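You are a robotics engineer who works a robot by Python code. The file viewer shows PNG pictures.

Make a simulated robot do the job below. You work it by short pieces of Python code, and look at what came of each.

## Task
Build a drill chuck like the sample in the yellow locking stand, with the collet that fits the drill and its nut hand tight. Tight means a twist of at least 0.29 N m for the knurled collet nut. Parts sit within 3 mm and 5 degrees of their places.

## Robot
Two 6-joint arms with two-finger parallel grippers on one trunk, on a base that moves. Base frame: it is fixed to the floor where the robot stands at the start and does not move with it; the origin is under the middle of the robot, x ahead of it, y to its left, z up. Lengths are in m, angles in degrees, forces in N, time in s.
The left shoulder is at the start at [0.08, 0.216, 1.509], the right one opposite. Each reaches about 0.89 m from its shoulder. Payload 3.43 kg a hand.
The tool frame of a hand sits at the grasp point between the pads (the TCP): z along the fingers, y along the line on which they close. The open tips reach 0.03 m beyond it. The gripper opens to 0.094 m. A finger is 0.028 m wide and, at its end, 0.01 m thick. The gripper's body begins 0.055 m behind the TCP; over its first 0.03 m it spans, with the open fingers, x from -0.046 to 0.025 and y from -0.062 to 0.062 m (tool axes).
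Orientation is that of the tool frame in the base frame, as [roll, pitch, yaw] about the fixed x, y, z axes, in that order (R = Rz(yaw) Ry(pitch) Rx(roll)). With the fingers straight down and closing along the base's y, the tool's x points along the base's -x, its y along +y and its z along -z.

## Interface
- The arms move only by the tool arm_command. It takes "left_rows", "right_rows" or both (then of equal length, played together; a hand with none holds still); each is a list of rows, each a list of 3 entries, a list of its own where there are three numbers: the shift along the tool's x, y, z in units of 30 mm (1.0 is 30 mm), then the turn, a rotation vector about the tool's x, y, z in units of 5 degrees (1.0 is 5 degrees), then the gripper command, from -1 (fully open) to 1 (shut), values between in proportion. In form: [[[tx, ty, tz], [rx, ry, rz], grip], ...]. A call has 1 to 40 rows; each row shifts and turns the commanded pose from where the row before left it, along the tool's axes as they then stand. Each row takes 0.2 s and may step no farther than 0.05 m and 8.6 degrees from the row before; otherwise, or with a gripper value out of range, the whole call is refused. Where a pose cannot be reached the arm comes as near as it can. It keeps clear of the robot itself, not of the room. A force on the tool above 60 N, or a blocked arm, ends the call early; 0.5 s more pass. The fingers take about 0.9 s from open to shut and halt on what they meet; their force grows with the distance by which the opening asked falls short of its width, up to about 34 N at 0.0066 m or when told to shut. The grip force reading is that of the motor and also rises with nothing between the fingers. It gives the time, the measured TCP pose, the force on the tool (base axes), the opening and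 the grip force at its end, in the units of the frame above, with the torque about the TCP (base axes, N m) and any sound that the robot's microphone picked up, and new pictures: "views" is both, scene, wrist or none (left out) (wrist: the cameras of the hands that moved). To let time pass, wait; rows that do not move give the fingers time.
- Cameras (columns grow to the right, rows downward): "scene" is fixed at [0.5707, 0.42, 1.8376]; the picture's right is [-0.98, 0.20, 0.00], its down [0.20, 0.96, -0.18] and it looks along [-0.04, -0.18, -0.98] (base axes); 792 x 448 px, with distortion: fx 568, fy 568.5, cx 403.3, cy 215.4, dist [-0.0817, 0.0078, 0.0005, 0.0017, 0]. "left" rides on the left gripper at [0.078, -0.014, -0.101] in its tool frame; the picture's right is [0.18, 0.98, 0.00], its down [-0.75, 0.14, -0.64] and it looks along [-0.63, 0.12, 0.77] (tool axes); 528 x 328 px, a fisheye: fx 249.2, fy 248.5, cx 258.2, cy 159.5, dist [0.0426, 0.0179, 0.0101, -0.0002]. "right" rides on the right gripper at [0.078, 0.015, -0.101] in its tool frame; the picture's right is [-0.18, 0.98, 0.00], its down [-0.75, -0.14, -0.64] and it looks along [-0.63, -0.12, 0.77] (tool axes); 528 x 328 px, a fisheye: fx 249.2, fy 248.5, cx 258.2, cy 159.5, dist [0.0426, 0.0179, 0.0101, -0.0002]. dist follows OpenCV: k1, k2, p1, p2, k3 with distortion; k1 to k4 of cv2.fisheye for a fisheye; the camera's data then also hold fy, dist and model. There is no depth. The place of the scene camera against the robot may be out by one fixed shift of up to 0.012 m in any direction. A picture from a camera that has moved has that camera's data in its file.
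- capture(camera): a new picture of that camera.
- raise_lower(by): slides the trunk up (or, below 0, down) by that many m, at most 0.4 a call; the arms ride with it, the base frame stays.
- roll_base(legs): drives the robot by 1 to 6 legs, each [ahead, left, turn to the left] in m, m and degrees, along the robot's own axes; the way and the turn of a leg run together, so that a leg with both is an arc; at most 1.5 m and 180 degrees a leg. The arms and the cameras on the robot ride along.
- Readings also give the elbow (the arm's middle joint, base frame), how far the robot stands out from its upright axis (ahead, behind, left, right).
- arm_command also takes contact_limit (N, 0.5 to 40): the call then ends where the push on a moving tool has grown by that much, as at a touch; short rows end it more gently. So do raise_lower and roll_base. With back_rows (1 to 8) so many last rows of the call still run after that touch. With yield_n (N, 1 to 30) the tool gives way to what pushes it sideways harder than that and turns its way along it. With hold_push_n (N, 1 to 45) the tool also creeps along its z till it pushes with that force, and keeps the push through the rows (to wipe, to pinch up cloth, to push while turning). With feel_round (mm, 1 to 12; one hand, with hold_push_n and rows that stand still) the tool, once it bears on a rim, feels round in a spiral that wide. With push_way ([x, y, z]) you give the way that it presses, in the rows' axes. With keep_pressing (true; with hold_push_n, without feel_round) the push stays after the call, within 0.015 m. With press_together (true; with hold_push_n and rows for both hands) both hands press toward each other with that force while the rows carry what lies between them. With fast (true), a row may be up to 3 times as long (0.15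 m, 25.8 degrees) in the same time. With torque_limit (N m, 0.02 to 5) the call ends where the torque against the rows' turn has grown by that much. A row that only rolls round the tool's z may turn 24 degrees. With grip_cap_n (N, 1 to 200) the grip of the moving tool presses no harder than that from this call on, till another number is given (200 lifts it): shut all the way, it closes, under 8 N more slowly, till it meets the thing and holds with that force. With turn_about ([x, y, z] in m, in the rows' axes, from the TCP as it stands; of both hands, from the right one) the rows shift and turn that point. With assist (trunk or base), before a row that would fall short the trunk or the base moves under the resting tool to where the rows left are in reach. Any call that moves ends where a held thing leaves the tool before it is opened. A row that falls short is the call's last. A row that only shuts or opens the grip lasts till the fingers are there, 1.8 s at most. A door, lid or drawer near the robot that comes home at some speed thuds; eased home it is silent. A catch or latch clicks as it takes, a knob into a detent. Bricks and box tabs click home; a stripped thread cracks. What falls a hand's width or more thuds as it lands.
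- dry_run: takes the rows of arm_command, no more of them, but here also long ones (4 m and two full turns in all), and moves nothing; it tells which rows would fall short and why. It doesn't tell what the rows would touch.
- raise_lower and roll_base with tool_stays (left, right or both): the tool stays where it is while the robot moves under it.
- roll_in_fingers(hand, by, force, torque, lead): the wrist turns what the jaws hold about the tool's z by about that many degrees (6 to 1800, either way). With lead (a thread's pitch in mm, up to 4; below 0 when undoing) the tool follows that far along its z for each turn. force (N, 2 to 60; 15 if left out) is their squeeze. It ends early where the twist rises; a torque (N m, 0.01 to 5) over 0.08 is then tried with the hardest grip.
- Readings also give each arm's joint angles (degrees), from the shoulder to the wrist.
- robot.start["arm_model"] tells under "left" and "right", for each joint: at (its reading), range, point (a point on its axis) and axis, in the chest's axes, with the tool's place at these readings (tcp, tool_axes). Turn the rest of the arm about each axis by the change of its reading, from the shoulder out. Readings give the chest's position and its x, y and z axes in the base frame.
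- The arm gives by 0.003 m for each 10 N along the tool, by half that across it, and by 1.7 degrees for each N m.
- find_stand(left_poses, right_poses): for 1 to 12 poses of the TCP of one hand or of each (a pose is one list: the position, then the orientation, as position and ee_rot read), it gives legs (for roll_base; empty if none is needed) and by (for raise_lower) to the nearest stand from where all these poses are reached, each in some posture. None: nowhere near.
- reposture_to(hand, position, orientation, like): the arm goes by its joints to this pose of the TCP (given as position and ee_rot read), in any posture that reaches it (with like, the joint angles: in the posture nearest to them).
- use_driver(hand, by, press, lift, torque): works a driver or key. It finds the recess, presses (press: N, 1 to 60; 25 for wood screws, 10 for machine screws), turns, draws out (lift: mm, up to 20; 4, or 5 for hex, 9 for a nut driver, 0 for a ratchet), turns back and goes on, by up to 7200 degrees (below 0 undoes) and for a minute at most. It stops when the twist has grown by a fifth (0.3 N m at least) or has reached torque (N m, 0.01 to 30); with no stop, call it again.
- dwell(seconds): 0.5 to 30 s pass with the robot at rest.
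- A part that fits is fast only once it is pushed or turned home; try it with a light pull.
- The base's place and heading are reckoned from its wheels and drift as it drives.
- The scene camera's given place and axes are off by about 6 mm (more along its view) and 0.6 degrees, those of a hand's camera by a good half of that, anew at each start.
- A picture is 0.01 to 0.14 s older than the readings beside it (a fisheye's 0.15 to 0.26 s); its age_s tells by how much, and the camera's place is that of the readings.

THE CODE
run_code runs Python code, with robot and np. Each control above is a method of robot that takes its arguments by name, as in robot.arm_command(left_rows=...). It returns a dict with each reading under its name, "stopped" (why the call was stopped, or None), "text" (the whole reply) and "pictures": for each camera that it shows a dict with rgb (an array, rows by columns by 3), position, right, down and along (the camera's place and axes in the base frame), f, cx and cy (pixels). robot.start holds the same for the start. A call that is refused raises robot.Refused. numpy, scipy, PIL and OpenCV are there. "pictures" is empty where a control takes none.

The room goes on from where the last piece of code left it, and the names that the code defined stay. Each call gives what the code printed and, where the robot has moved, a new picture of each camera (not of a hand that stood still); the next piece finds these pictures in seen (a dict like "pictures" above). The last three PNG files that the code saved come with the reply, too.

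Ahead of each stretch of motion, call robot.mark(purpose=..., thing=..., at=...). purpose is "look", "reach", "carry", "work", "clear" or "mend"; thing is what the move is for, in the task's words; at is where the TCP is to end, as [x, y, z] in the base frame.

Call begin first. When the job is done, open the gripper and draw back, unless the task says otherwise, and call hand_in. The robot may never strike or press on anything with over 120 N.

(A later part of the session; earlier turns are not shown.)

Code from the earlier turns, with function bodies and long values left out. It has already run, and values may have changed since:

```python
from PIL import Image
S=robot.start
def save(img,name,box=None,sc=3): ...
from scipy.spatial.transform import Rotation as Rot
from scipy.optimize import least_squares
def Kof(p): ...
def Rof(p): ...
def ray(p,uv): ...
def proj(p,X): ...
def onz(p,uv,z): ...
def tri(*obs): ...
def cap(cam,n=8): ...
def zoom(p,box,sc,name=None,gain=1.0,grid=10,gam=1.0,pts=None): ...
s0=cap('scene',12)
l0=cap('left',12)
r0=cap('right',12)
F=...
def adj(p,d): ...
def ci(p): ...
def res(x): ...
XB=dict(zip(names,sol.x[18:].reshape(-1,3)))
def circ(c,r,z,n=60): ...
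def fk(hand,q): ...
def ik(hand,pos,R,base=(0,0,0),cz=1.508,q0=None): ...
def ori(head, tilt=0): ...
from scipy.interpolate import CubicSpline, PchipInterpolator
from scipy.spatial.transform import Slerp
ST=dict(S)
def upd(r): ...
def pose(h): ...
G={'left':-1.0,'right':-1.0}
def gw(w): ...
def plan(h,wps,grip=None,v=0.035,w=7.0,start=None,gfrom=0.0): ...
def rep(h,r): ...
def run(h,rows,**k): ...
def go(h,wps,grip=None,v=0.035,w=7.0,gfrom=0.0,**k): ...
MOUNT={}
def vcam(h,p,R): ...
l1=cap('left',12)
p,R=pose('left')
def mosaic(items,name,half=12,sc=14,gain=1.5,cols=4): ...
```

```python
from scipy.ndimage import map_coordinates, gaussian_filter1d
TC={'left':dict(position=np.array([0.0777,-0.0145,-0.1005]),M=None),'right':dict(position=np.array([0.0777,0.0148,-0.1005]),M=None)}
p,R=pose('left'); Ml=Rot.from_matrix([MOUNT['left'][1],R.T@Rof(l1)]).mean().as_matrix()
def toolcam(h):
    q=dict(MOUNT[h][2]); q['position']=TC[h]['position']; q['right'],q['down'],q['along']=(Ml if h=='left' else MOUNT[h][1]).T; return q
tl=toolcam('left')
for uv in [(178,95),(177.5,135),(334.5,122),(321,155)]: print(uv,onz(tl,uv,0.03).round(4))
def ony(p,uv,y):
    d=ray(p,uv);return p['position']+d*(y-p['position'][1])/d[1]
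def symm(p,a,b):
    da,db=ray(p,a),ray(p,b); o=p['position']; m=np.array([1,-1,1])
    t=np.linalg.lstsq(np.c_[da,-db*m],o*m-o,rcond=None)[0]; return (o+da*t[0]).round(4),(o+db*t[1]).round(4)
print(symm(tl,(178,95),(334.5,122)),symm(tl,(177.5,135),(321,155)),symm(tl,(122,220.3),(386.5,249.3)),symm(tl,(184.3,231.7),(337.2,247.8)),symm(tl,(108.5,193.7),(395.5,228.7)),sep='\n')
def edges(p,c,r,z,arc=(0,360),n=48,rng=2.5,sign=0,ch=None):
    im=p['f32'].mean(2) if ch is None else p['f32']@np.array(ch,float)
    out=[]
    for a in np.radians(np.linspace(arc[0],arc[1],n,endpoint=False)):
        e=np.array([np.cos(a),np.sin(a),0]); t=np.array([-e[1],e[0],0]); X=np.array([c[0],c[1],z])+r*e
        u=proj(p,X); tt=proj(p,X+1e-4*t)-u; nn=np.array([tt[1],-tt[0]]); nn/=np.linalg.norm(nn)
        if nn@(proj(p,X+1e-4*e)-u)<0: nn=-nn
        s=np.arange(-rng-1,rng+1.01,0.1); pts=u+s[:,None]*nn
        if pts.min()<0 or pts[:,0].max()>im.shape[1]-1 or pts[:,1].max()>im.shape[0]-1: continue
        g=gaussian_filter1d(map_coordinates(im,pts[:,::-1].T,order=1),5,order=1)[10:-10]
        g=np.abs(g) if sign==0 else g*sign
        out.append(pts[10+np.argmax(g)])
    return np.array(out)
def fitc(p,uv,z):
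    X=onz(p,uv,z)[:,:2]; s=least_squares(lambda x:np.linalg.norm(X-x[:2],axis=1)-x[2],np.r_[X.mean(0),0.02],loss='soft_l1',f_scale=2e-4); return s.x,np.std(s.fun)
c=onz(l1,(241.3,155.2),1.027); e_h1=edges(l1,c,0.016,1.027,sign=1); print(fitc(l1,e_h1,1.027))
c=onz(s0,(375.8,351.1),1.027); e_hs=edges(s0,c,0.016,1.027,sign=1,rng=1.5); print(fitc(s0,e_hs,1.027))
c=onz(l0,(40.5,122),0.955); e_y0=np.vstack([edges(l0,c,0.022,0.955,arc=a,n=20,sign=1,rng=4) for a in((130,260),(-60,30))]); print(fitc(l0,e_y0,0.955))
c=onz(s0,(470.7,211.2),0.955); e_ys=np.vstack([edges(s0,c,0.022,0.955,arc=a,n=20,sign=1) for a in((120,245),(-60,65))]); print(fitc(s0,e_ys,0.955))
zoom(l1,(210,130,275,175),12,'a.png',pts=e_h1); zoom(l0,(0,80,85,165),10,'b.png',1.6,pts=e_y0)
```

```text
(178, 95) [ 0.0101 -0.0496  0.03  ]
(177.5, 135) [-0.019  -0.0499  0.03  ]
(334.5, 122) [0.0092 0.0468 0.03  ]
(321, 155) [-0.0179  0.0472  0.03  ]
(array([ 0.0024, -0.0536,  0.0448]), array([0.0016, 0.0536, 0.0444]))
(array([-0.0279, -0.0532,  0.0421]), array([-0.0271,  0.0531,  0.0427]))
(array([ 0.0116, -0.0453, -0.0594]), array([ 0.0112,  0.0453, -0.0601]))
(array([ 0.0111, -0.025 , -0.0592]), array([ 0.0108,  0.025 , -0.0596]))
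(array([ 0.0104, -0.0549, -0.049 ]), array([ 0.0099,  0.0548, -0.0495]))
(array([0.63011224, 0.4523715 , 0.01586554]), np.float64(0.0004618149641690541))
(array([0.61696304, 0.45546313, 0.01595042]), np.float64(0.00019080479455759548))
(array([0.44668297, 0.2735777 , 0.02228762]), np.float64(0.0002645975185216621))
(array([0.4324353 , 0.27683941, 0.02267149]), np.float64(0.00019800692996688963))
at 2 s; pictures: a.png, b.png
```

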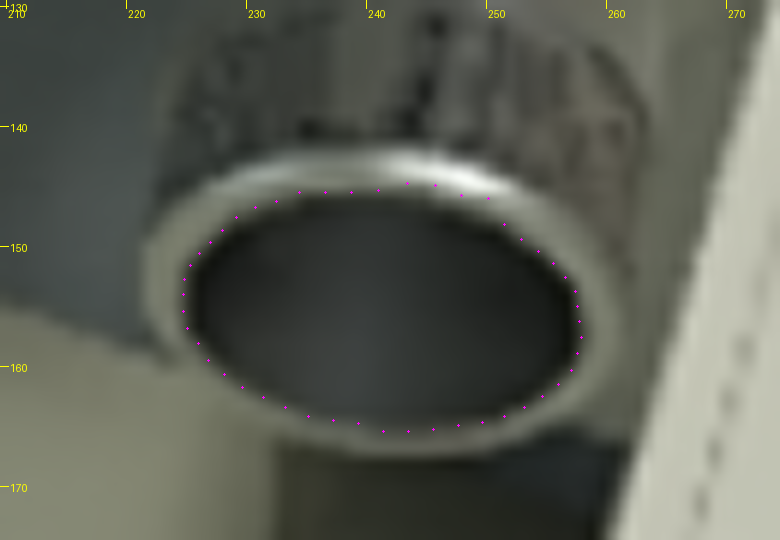

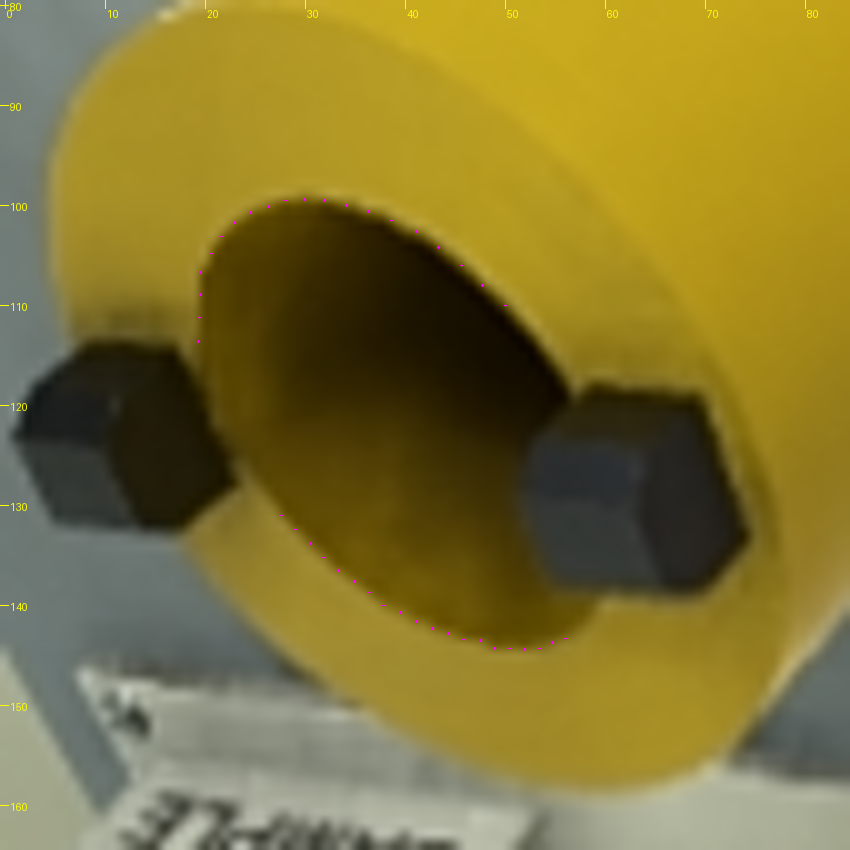

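```python
def adjc(p,d,e=None):
    q=dict(p); R=Rof(p); q['position']=np.array(p['position'])+R@d[:3]; R=R@Rot.from_rotvec(d[3:6]).as_matrix(); q['right'],q['down'],q['along']=R.T
    return q if e is None else adj(q,e)
F.pop('hole',None)
for n,uv in dict(red=(346.4,27.7),rack_nl=(302.1,54.2),pl_fr=(333.5,82),green=(34.1,82),nut=(95,93.3),dpot=(185,42)).items(): F[n].append((l1,uv))
F['pl_nl']=[(l0,(487.5,65)),(l1,(516.2,33.6))]
F['dtip']=[(s0,(363.2,286.8)),(l1,(159.8,89))]
CI={'htop':([(l1,e_h1),(s0,e_hs)],[0.63,0.45,1.027,0.016]),'ytop':([(l0,e_y0),(s0,e_ys)],[0.445,0.272,0.955,0.0223])}
PICS=[(s0,'scene'),(l0,'left'),(l1,'left'),(r0,'right')]
TIPS={'left':[((178,95),(.014,-.047,.03)),((177.5,135),(-.014,-.047,.03)),((334.5,122),(.014,.047,.03)),((321,155),(-.014,.047,.03))]}
SYM={'left':[((122,220.3),(386.5,249.3)),((184.3,231.7),(337.2,247.8))]}
def BA(stip=2.0):
    names=list(F); cn=list(CI); n=len(PICS)
    X0=np.array([XB[k] if k in XB else tri(*F[k])[0] for k in names]); C0=np.array([CI[k][1] for k in cn])
    def un(x):
        D=dict(zip(['scene','left','right'],x[:18].reshape(3,6))); E=x[18:18+6*n].reshape(n,6); o=18+6*n
        return D,E,dict(zip(names,x[o:o+3*len(names)].reshape(-1,3))),dict(zip(cn,x[o+3*len(names):].reshape(-1,4)))
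    def res(x):
        D,E,X,CC=un(x); C={id(p):adjc(p,D[h],e) for (p,h),e in zip(PICS,E)}; r=[]
        for k in names:
            for p,uv in F[k]: r+=list((proj(C[id(p)],X[k])-uv)/(1.5 if k in('stip','rack_fl','dtip','keyR','keyL') else 0.5))
        for k in cn:
            for p,uv in CI[k][0]: r+=list((np.linalg.norm(onz(C[id(p)],uv,CC[k][2])[:,:2]-CC[k][:2],axis=1)-CC[k][3])/0.0015)
        r+=list(D['scene'][:3]/0.008)+list(D['scene'][3:]/0.008)
        for h in('left','right'):
            r+=list(D[h][:3]/0.003)+list(D[h][3:]/0.005)
            for uv,P in TIPS.get(h,[]): r+=list((proj(adjc(toolcam(h),D[h]),P)-uv)/stip)
        r+=list(E[:,:3].ravel()/0.0005)+list(E[:,3:].ravel()/0.002)
        for g in (['ys_near_r','ys_near_l','ys_far_l','ys_far_r'],['rack_nl','rack_nr','rack_fr','rack_fl'],['keyR','keyL'],['white','red','green'],['pl_nr','pl_fr','pl_nl']):
            z=np.array([X[k][2] for k in g]); r+=list((z-z.mean())/0.0003)
        return np.array(r)
    s=least_squares(res,np.r_[np.zeros(18+6*n),X0.ravel(),C0.ravel()],x_scale=0.001,max_nfev=15)
    D,E,X,CC=un(s.x); print('cost',s.cost)
    for h in D: print(h,(D[h][:3]*1000).round(1),np.degrees(D[h][3:]).round(2))
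    print(np.c_[E[:,:3]*1000,np.degrees(E[:,3:])].round(2))
    for k in X: print(k,X[k].round(4))
    for k in CC: print(k,CC[k].round(4))
    return D,[adjc(p,D[h],e) for (p,h),e in zip(PICS,E)],X,CC
D,CA,XB,CC=BA()
print([ (proj(adjc(toolcam('left'),D['left']),P)-uv).round(1) for uv,P in TIPS['left']])
```

```text
cost 23.761424284071065
scene [-0.8  3.   5.1] [ 0.23 -0.63  0.41]
left [ 3.1 -3.7 -1.6] [-0.13 -0.31 -0.32]
right [1.5 0.9 3.2] [-0.22 -0.08 -0.04]
[[ 0.    0.01 -0.02 -0.02 -0.04 -0.02]
 [-0.15  0.23  0.25 -0.05 -0.12  0.22]
 [ 0.06 -0.27 -0.17 -0.01  0.09 -0.22]
 [ 0.08  0.03 -0.05 -0.02 -0.03 -0.  ]]
ys_near_r [0.4057 0.2173 0.8624]
ys_near_l [0.4009 0.3287 0.8624]
ys_far_l [0.4827 0.3317 0.8624]
keyR [0.4432 0.2427 0.9642]
keyL [0.4415 0.3026 0.9642]
white [0.5248 0.4208 0.8886]
red [0.5063 0.5046 0.8887]
green [0.8231 0.125  0.8886]
rack_nl [0.5795 0.5004 0.8544]
rack_nr [0.5967 0.0589 0.8544]
rack_fr [0.6892 0.0629 0.8544]
rack_fl [0.6711 0.5036 0.8544]
nut [0.802  0.2432 0.8777]
snut [0.6409 0.1118 1.0395]
stip [0.6405 0.1124 1.1125]
dpot [0.6302 0.3564 0.889 ]
pl_nr [0.336  0.5594 0.8545]
pl_fr [0.588  0.569  0.8544]
ys_far_r [0.4867 0.2207 0.8624]
pl_nl [0.3292 0.7219 0.8544]
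dtip [0.6305 0.357  0.9834]
htop [0.6276 0.4516 1.0241 0.016 ]
ytop [0.4442 0.2748 0.9556 0.0225]
[array([1.6, 0.6]), array([ 1.8, -0.6]), array([-0.8, -0.5]), array([-1.9,  0.9])]
at 2 s; pictures: none, as the robot has not moved
```

```python
Rg=ori(60,25); pg=np.array([0.6276,0.4516,1.014])
r=go('left',[(pg-0.075*Rg[:,2],Rg),(pg-0.035*Rg[:,2],Rg)],grip=gw(0.07))
l2=cap('left',12); p2=pose('left')
l2A=adjc(l2,D['left'])
zoom(l2,(130,0,400,220),5,'b.png',1.4,pts=proj(l2A,np.vstack([circ(pg,0.016,1.024),circ(pg,0.0315,0.972),circ(pg,0.0315,0.947)])))
print(pg-0.035*Rg[:,2]); print(p2[1].T@(l2['position']-p2[0]))
```

```text
left t 4.3 stop None p [0.6201, 0.4363, 1.0449] rot [179.6, 25.0, -120.3] F [-0.2, 0.4, -0.2] T [0.0, -0.03, 0.05] w 0.07 gf 0.0 cz 1.5079
[0.62020418 0.43879006 1.04572077]
[ 0.07740107 -0.01443274 -0.09986081]
at 4 s; pictures: scene, left, b.png
```

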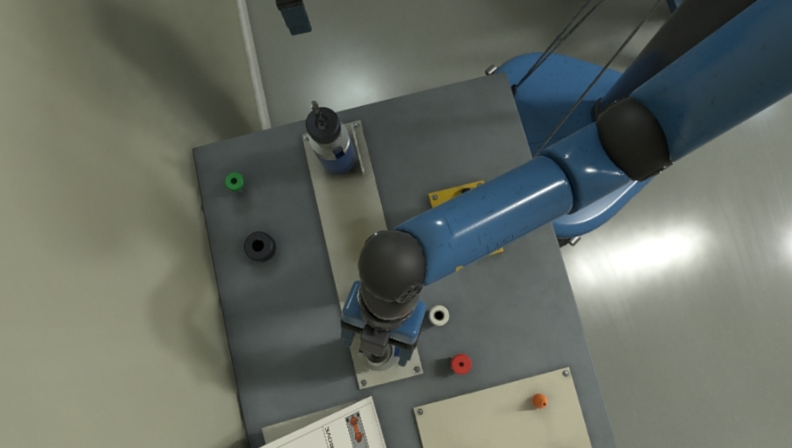

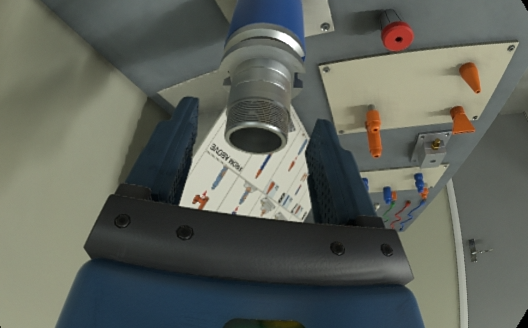

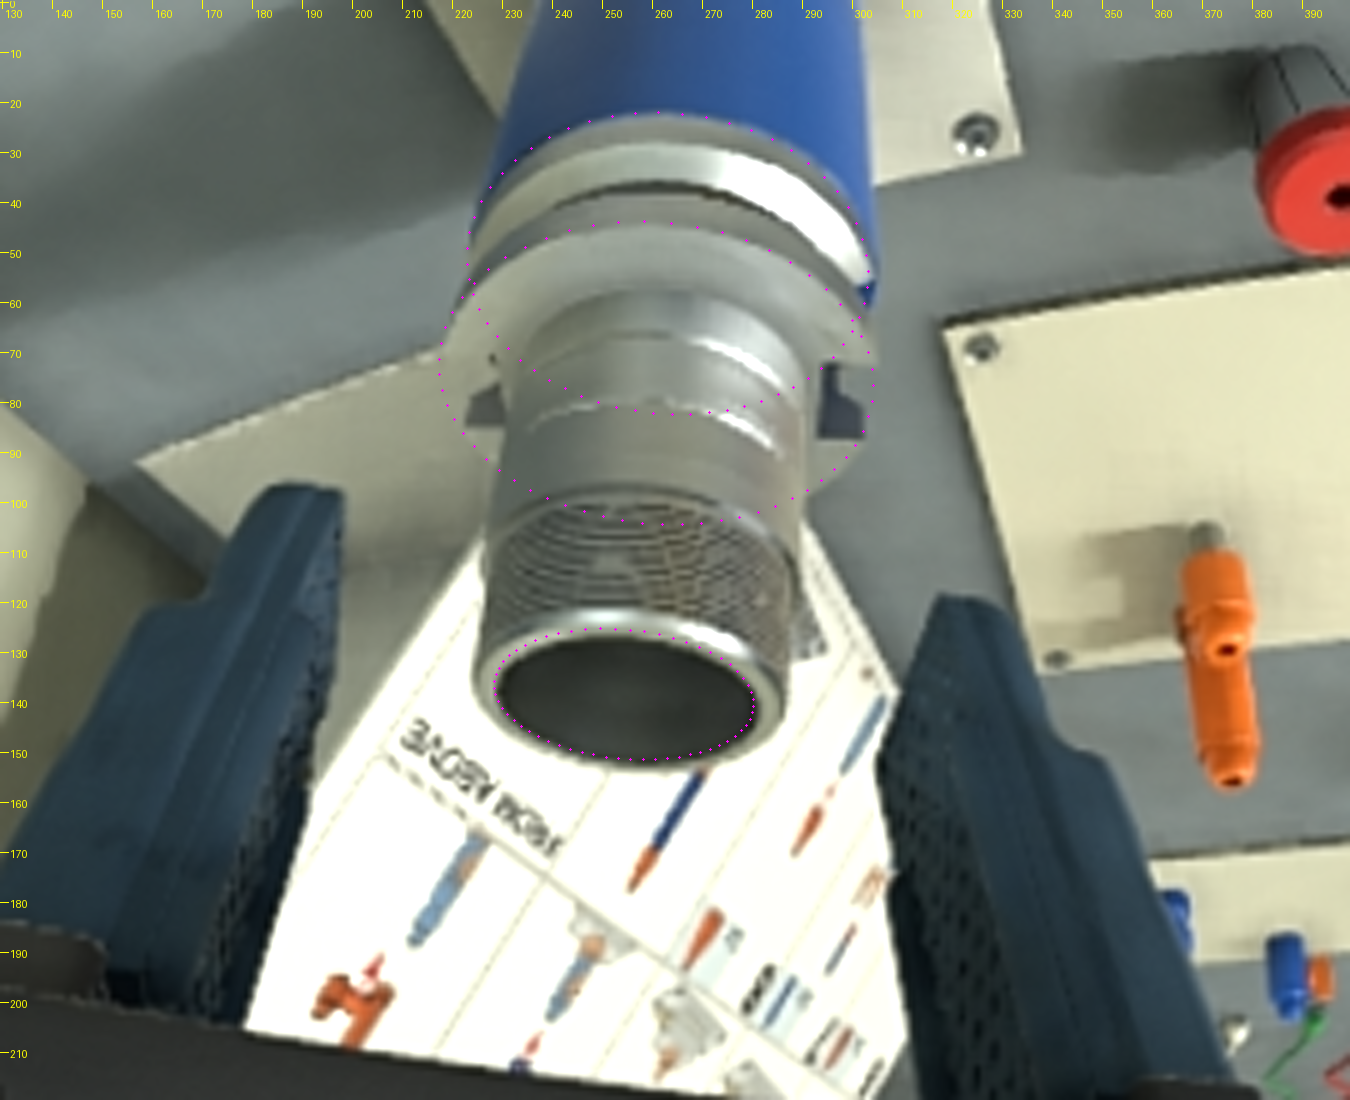

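```python
a,b=onz(l2A,(222.5,84.6),0.972),onz(l2A,(302,87),0.972); print('slot dir',np.degrees(np.arctan2(*(a-b)[[1,0]])))
def T4(p,R): T=np.eye(4);T[:3,:3]=R;T[:3,3]=p;return T
Tc=T4((0.545,0.42,1.09),ori(22,14))@np.linalg.inv(T4([0.545,0.4218,1.0895],Rot.from_euler('xyz',[-179.6,14.3,-157.7],degrees=True).as_matrix()))@T4(pg-0.035*Rg[:,2],Rg)
CMD={'left':(Tc[:3,3],Tc[:3,:3]),'right':pose('right')}
print(Tc[:3,3],Rot.from_matrix(Tc[:3,:3]).as_euler('xyz',degrees=True))
def integ(st,rows):
    p,R=st
    for t,rv,_ in rows: p=p+R@np.array(t)*0.03; R=R@Rot.from_rotvec(np.radians(np.array(rv)*5.)).as_matrix()
    return p,R
def run(h,rows,**k):
    r=upd(robot.arm_command(**{h+'_rows':rows},**k)); G[h]=rows[-1][2]; rep(h,r)
    if r['stopped'] or 'hold_push_n' in k or 'yield_n' in k: CMD[h]=pose(h)
    else:
        CMD[h]=integ(CMD[h],rows); p,R=pose(h)
        print('   err mm',((p-CMD[h][0])*1000).round(1),'deg',np.degrees(Rot.from_matrix(R@CMD[h][1].T).as_rotvec()).round(2))
    ex=[l for l in r['text'].split('\n') if l.split(':')[0] not in S]
    if ex: print('   ',ex)
    return r
def go(h,wps,grip=None,v=0.035,w=7.0,gfrom=0.0,then=[],**k): return run(h,plan(h,wps,grip,v,w,start=CMD[h],gfrom=gfrom)+then,**k)
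def still(g,n=1): return [[[0,0,0],[0,0,0],g]]*n
r=go('left',[(pg+[-0.0003,0.0003,0],Rg)],grip=gw(0.056),v=0.015,then=still(1.0))
l3=cap('left',8); p3=pose('left')
zoom(l3,(130,0,400,220),5,'b.png',1.4,pts=proj(adjc(l3,D['left']),np.vstack([circ(pg,0.016,1.024),circ(pg,0.0315,0.972),circ(pg,0.0315,0.947)])))
```

```text
slot dir -18.09018551197768
[0.61993817 0.43691422 1.04573792] [ 179.45896656   24.99926329 -120.43086363]
left t 7.1 stop None p [0.6263, 0.4517, 1.0134] rot [-179.8, 24.6, -120.1] F [-1.2, -0.6, 0.0] T [0.0, -0.06, -0.01] w 0.0416 gf 33.8 cz 1.5079
   err mm [-1.  -0.2 -0.6] deg [-0.44  0.04 -0.18]
    ["left joints allow a turn about the tool's z of: [210.0, -120.0]"]
at 7 s; pictures: scene, left, b.png
```

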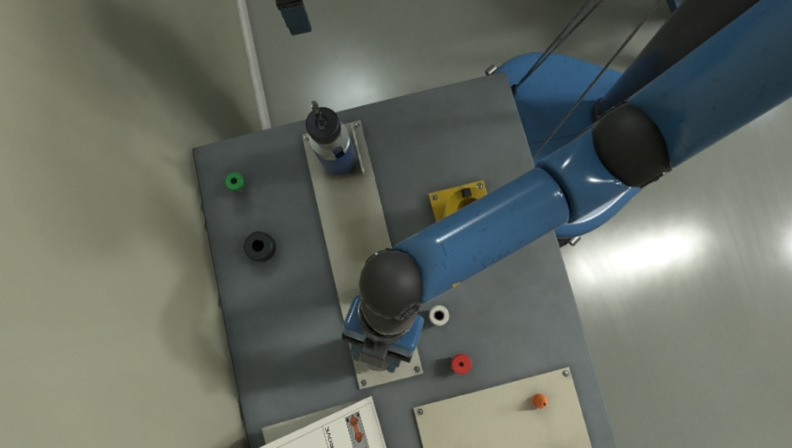

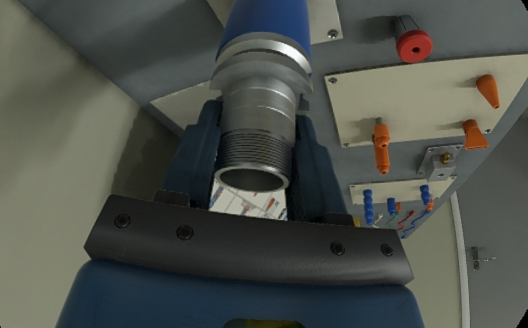

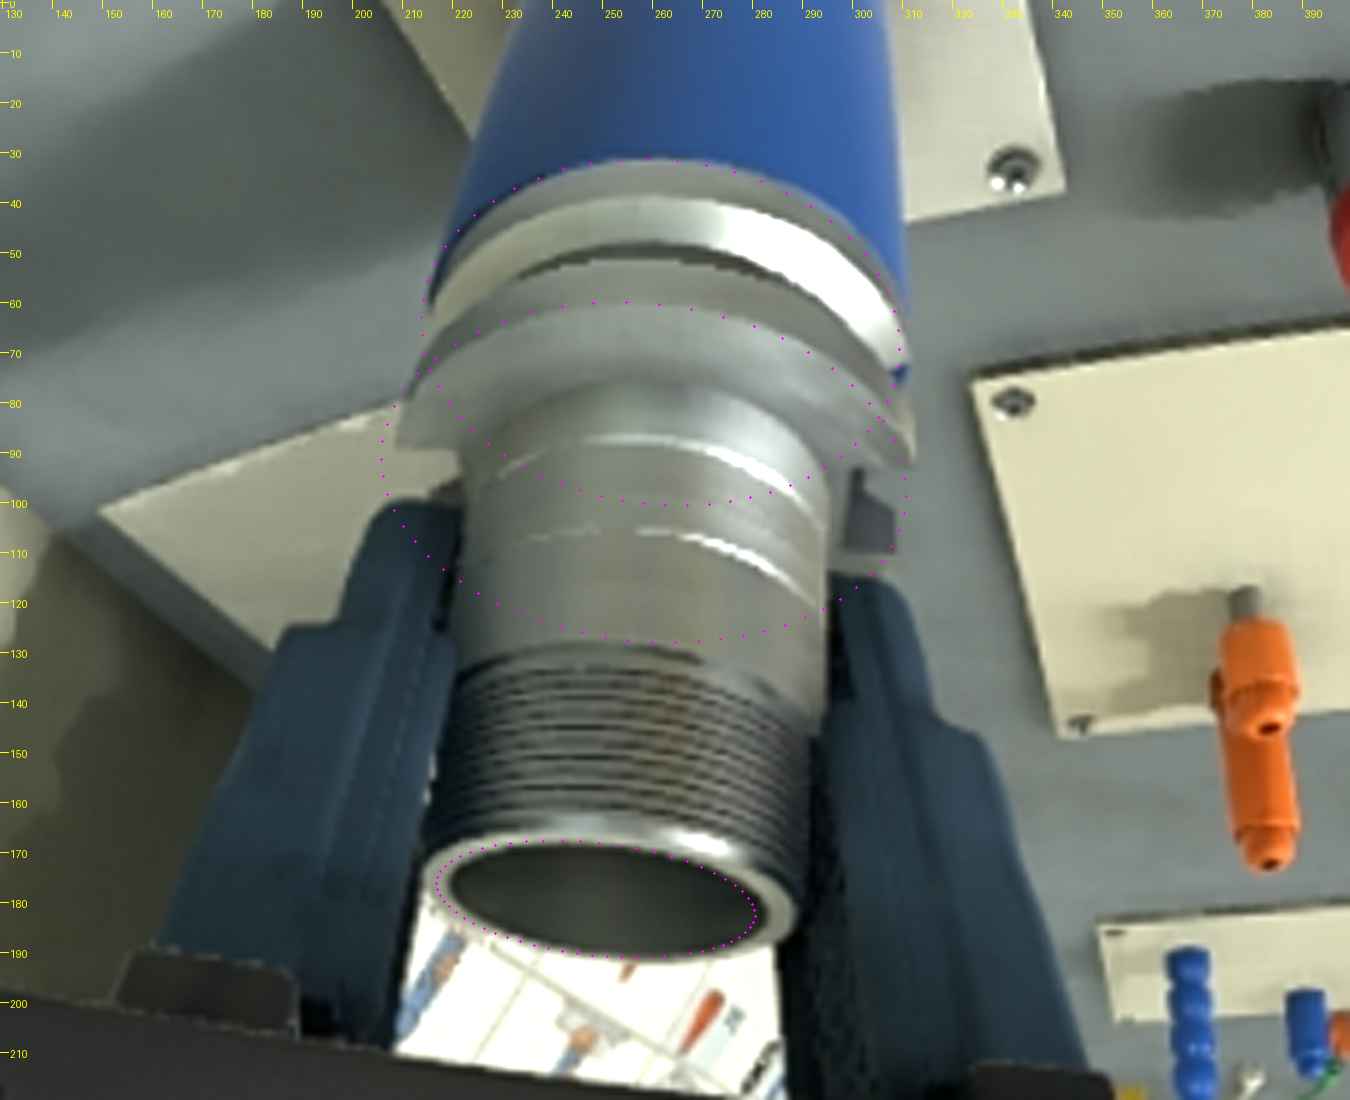

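```python
YC=np.array([0.4438,0.2742])
Rp=ori(-9.7,25)
robot.mark(purpose='carry',thing='chuck body (tool holder) into the yellow locking stand',at=[YC[0],YC[1],1.021])
c=CMD['left'][0]
wps=[((c[0],c[1],1.06),Rg),((c[0],c[1],1.115),Rg),((c[0]-0.02,c[1]-0.012,1.14),ori(54,25)),((YC[0],YC[1],1.142),Rp)]
rows=plan('left',wps,v=0.025,w=6,start=CMD['left'])
print(len(rows),robot.dry_run(left_rows=rows)['text'])
r=run('left',rows)
l4=cap('left',8)
zoom(l4,(130,0,400,220),5,'b.png',1.4,pts=proj(adjc(l3,D['left']),np.vstack([circ(pg,0.016,1.024),circ(pg,0.0315,0.972),circ(pg,0.0315,0.947)])))
```

```text
19 every row is in reach
left t 12.0 stop None p [0.4432, 0.2746, 1.1407] rot [-179.6, 24.9, 170.5] F [-0.4, 0.6, -14.1] T [-0.02, 0.02, 0.0] w 0.0416 gf 33.6 cz 1.5091
   err mm [-0.6  0.4 -1.3] deg [-0.34  0.16  0.03]
    ["left joints allow a turn about the tool's z of: [150.0, -190.0]"]
at 12 s; pictures: scene, left, b.png
```

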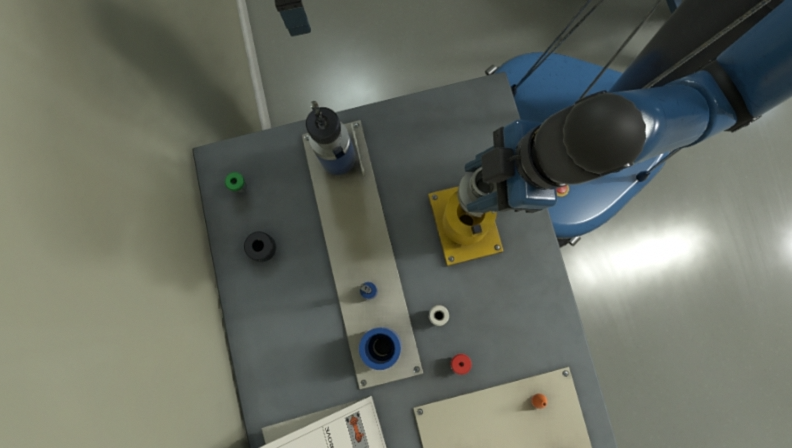

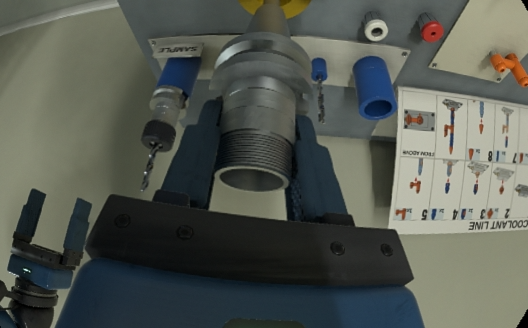

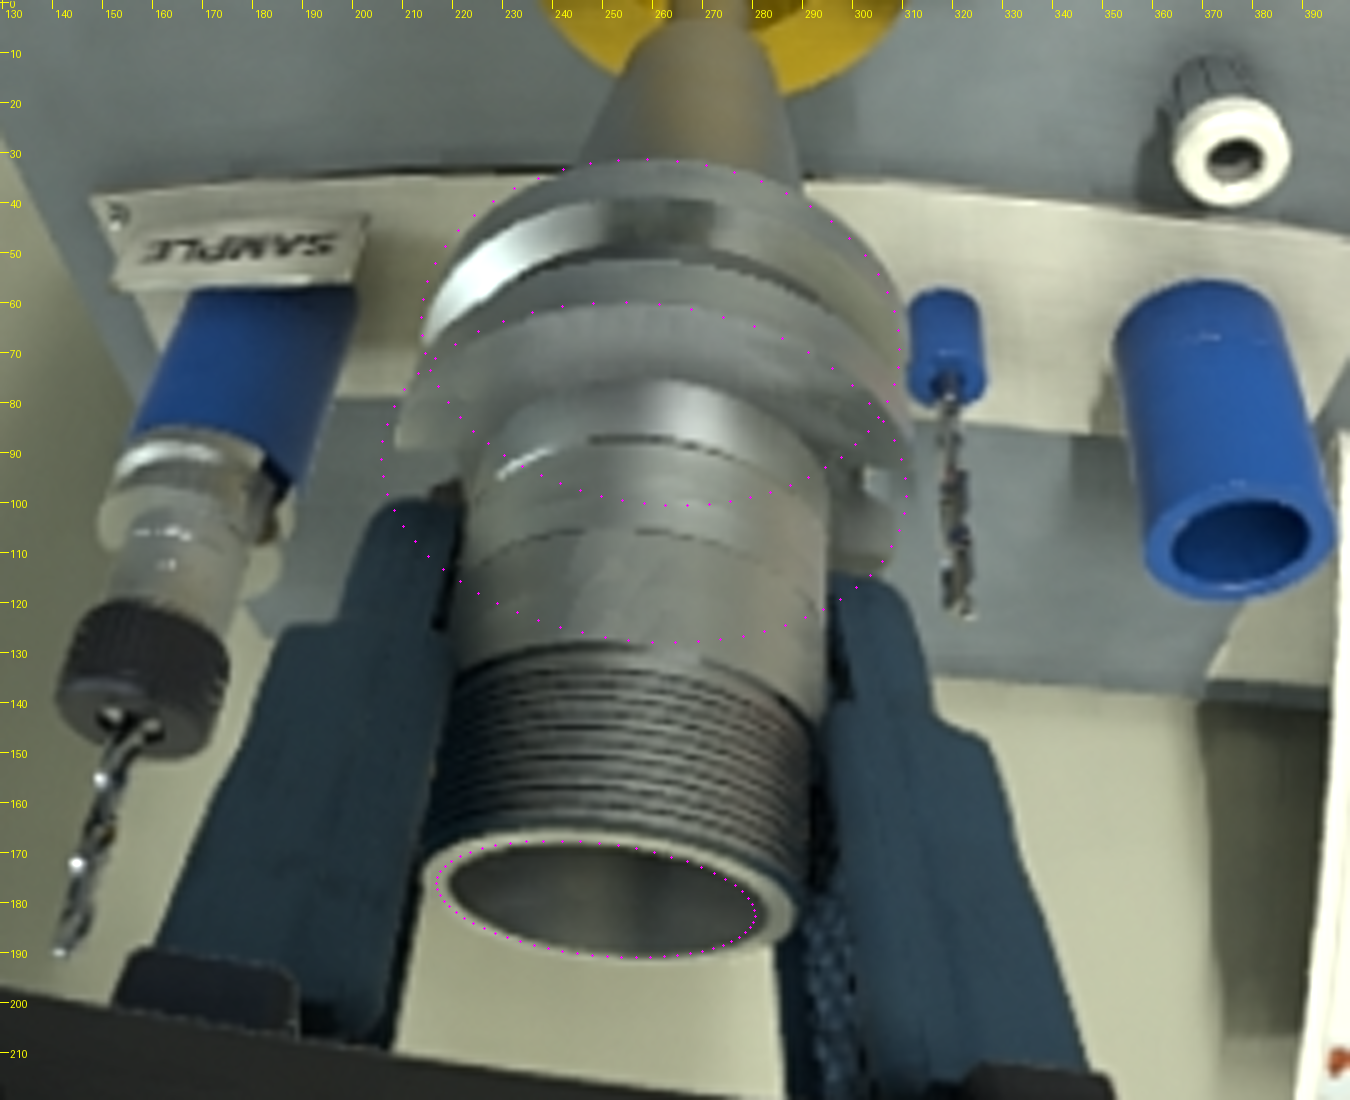

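```python
l4A=adjc(l4,D['left'])
print([ (onz(l4A,uv,0.954)[:2]-YC).round(4) for uv in [(237,0),(244,9),(252,14.5),(286,18),(298,12.5),(308.5,1)]])
r=go('left',[((YC[0],YC[1],1.062),Rp)],v=0.016)
r=go('left',[((YC[0],YC[1],1.042),Rp)],v=0.005,contact_limit=5)
l5=cap('left',8); l5A=adjc(l5,D['left'])
zoom(l5,(170,0,360,120),7,'b.png',1.4,pts=proj(l5A,np.vstack([circ(YC,0.0225,0.954),circ(YC,0.039,0.954)])))
```

```text
[array([ 0.0153, -0.0358]), array([ 0.0262, -0.0289]), array([ 0.0329, -0.0205]), array([0.0349, 0.0161]), array([0.0266, 0.0281]), array([0.0115, 0.0372])]
left t 14.0 stop None p [0.4433, 0.2743, 1.0614] rot [-179.6, 25.0, 170.5] F [-0.1, -0.9, -14.0] T [0.01, 0.03, -0.02] w 0.0416 gf 33.8 cz 1.5091
   err mm [-0.5  0.1 -0.6] deg [-0.36  0.06  0.03]
    ["left joints allow a turn about the tool's z of: [150.0, -190.0]"]
left t 15.7 stop None p [0.4432, 0.2751, 1.0418] rot [-179.6, 24.9, 170.5] F [-0.4, 0.7, -13.8] T [0.01, 0.02, -0.02] w 0.0416 gf 34.0 cz 1.5091
   err mm [-0.6  0.9 -0.2] deg [-0.34  0.16  0.03]
    ["left joints allow a turn about the tool's z of: [150.0, -190.0]"]
at 16 s; pictures: scene, left, b.png
```

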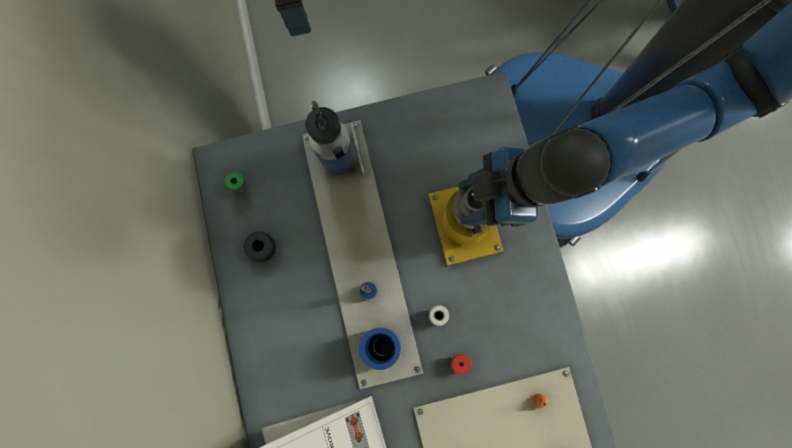

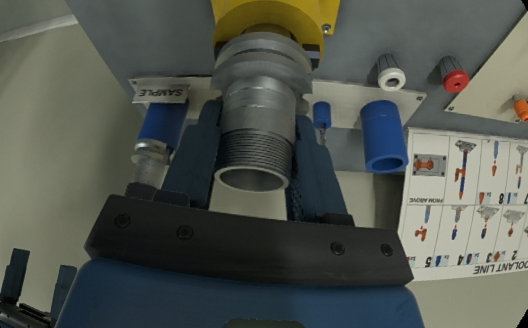

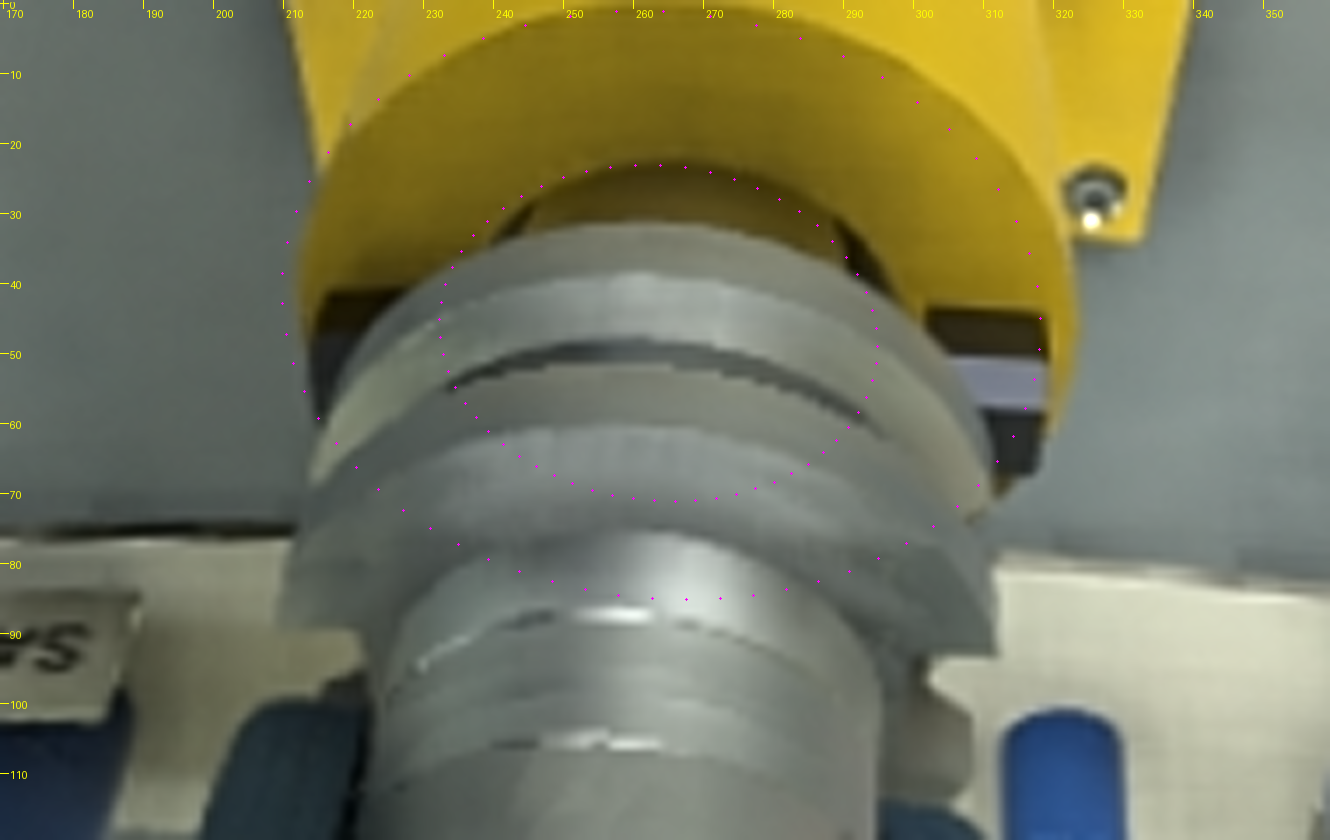

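```python
zf=0.947+(1.0418-1.0136)
st=[(212.3,38),(215.5,24.5),(224,14),(240,4),(265,0.3),(290,4.5),(305,13.5),(318,27),(323.5,45),(321,58)]
bo=[(239.5,33),(250,25),(265,22.7),(280,25),(290,31),(297,41)]
fl=[(215,64),(222,46),(232,38),(245,32.7),(261,31),(277,33),(290,38.5),(300,47),(307,58),(311,70)]
print(fitc(l5A,st,0.954),fitc(l5A,bo,0.954),fitc(l5A,fl,zf),sep='\n')
a,b=onz(l5A,(216,40.7),0.954),onz(l5A,(318,44),0.954); print('keys',np.degrees(np.arctan2(*(b-a)[[1,0]])),a,b)
a,b=onz(l5A,(209,89),zf+.025),onz(l5A,(312,92.6),zf+.025); print('slots',np.degrees(np.arctan2(*(b-a)[[1,0]])),a,b)
print(onz(l5A,(325.7,27.6),0.8624))
```

```text
(array([0.44392715, 0.27659627, 0.04022926]), np.float64(0.0002626532729045519))
(array([0.44326369, 0.27643249, 0.02280735]), np.float64(0.00017998333735956386))
(array([0.4448525 , 0.27523172, 0.03205069]), np.float64(0.0003232656039400905))
keys 92.20672680698382 [0.43761353 0.24027504 0.954     ] [0.43484689 0.31207284 0.954     ]
slots 92.90405077485309 [0.43833541 0.24487983 1.0002    ] [0.43523015 0.30609298 1.0002    ]
[0.48077468 0.33436383 0.8624    ]
at 16 s; pictures: none, as the robot has not moved
```

```python
Rp=ori(-10.1,25); Y2=YC+[-0.0012,0.0013]
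r=go('left',[((*Y2,1.034),Rp),((*Y2,1.016),Rp)],v=0.003,contact_limit=12)
l6=cap('left',8); l6A=adjc(l6,D['left'])
zoom(l6,(170,0,360,200),6,'b.png',1.4)
```

```text
left t 18.1 stop None p [0.4423, 0.2756, 1.0201] rot [180.0, 25.0, 170.0] F [4.6, 0.0, -4.9] T [0.04, 0.06, -0.03] w 0.0416 gf 34.5 cz 1.5086
   err mm [-0.3  0.1  4.1] deg [0.  0.  0.1]
    ["left joints allow a turn about the tool's z of: [140.0, -190.0]"]
at 18 s; pictures: scene, left, b.png
```

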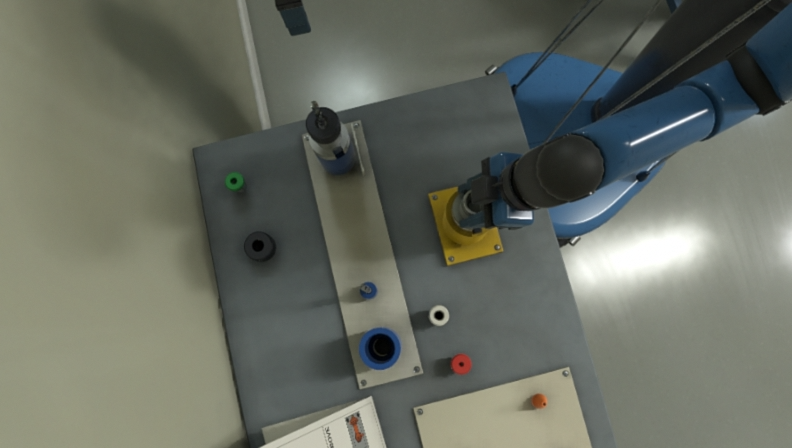

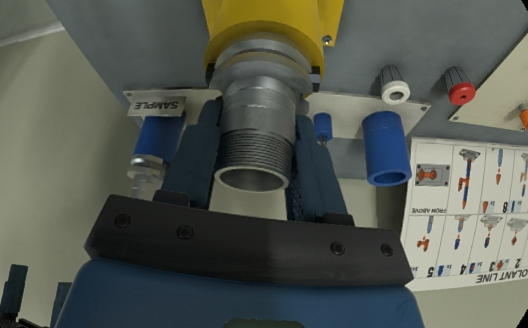

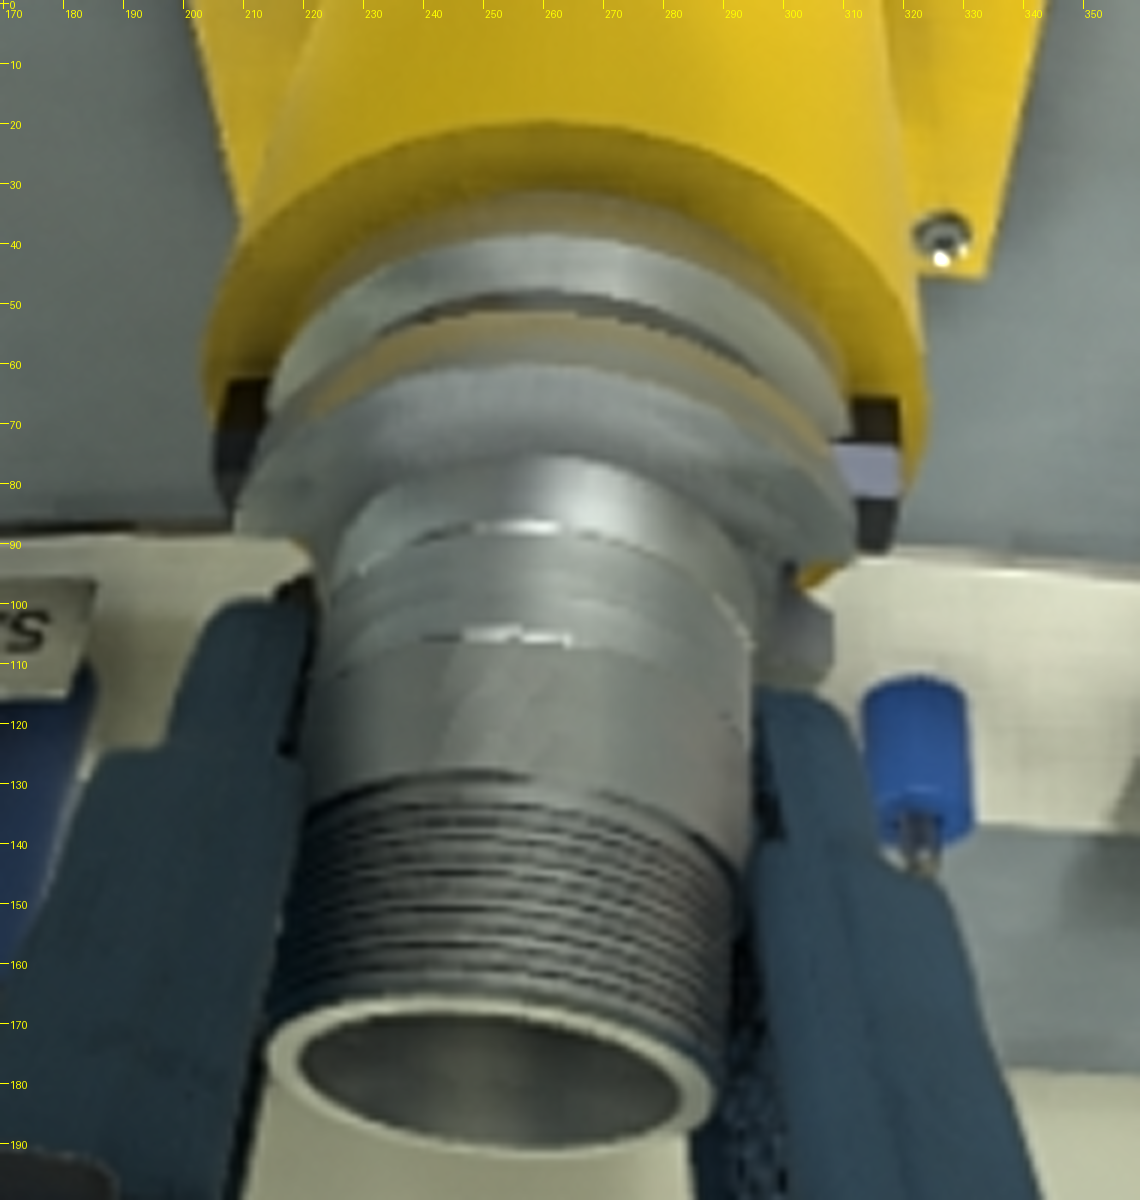

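```python
robot.mark(purpose='work',thing='press the chuck body home in the yellow locking stand',at=[Y2[0]+0.001,Y2[1],1.02])
r=go('left',[((Y2[0]+0.002,Y2[1],1.009),Rp)],v=0.003,then=still(1.0,2))
```

```text
left t 19.4 stop None p [0.4425, 0.2756, 1.02] rot [-179.9, 25.1, 170.1] F [-0.1, 2.3, 10.0] T [-0.17, 0.15, -0.03] w 0.0416 gf 33.9 cz 1.5085
   err mm [-2.1  0.1 11. ] deg [-0.11 -0.08  0.16]
    ['left_mean force: [0.69, 1.23, 10.07]', 'right_mean force: [0.31, -0.09, -0.31]', "left joints allow a turn about the tool's z of: [140.0, -190.0]"]
at 19 s; pictures: scene
```

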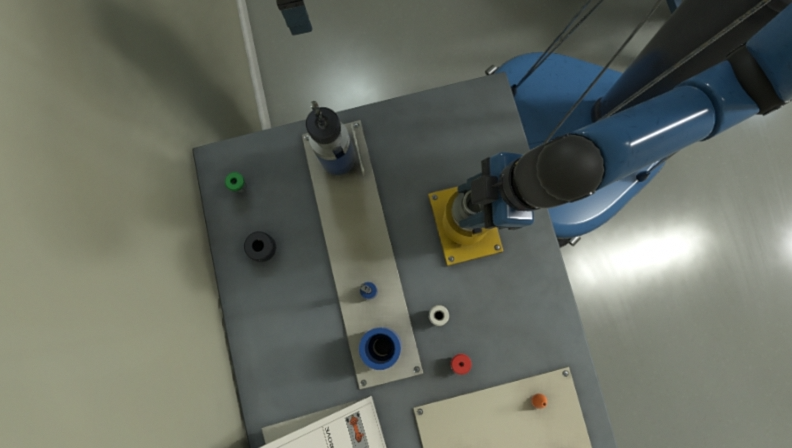

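```python
robot.mark(purpose='clear',thing='chuck body (tool holder)',at=[0.4425,0.2756,1.02])
r=go('left',[((0.4425,0.2756,1.0195),Rp)],v=0.012,then=still(gw(0.062)))
DP=np.array([0.6300,0.3570])
robot.mark(purpose='reach',thing='drill',at=[DP[0],DP[1],0.955])
rows=plan('left',[((0.445,0.2756,1.06),Rp),((0.48,0.285,1.082),ori(-8,21)),((0.60,0.345,1.06),ori(0,2)),((*DP,1.02),ori(0))],grip=gw(0.04),gfrom=0.5,v=0.028,start=CMD['left'])
print(len(rows),robot.dry_run(left_rows=rows)['text'])
r=run('left',rows)
l7=cap('left',10); l7A=adjc(l7,D['left']); s1=cap('scene',8)
zoom(l7,(190,0,340,190),7,'b.png',1.4,pts=proj(l7A,np.vstack([circ(DP,0.005,0.982,20),circ(DP,0.014,0.889,30)])))
zoom(l7,(0,0,528,328),3,'a.png',1.5,20)
```

```text
left t 20.9 stop None p [0.4424, 0.2761, 1.0199] rot [-179.9, 25.1, 170.1] F [0.8, 0.3, 0.1] T [0.02, -0.01, 0.0] w 0.0619 gf 0.0 cz 1.5084
   err mm [-0.1  0.5  0.4] deg [-0.11 -0.08  0.16]
    ["left joints allow a turn about the tool's z of: [140.0, -190.0]"]
12 every row is in reach
left t 23.8 stop None p [0.6298, 0.3563, 1.0203] rot [-180.0, 0.1, 180.0] F [-0.3, 0.3, 0.0] T [0.01, 0.03, 0.0] w 0.0398 gf 0.0 cz 1.509
   err mm [-0.2 -0.7  0.3] deg [-0.  -0.1 -0. ]
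    ["left joints allow a turn about the tool's z of: [150.0, -180.0]"]
at 24 s; pictures: scene, left, b.png, a.png
```

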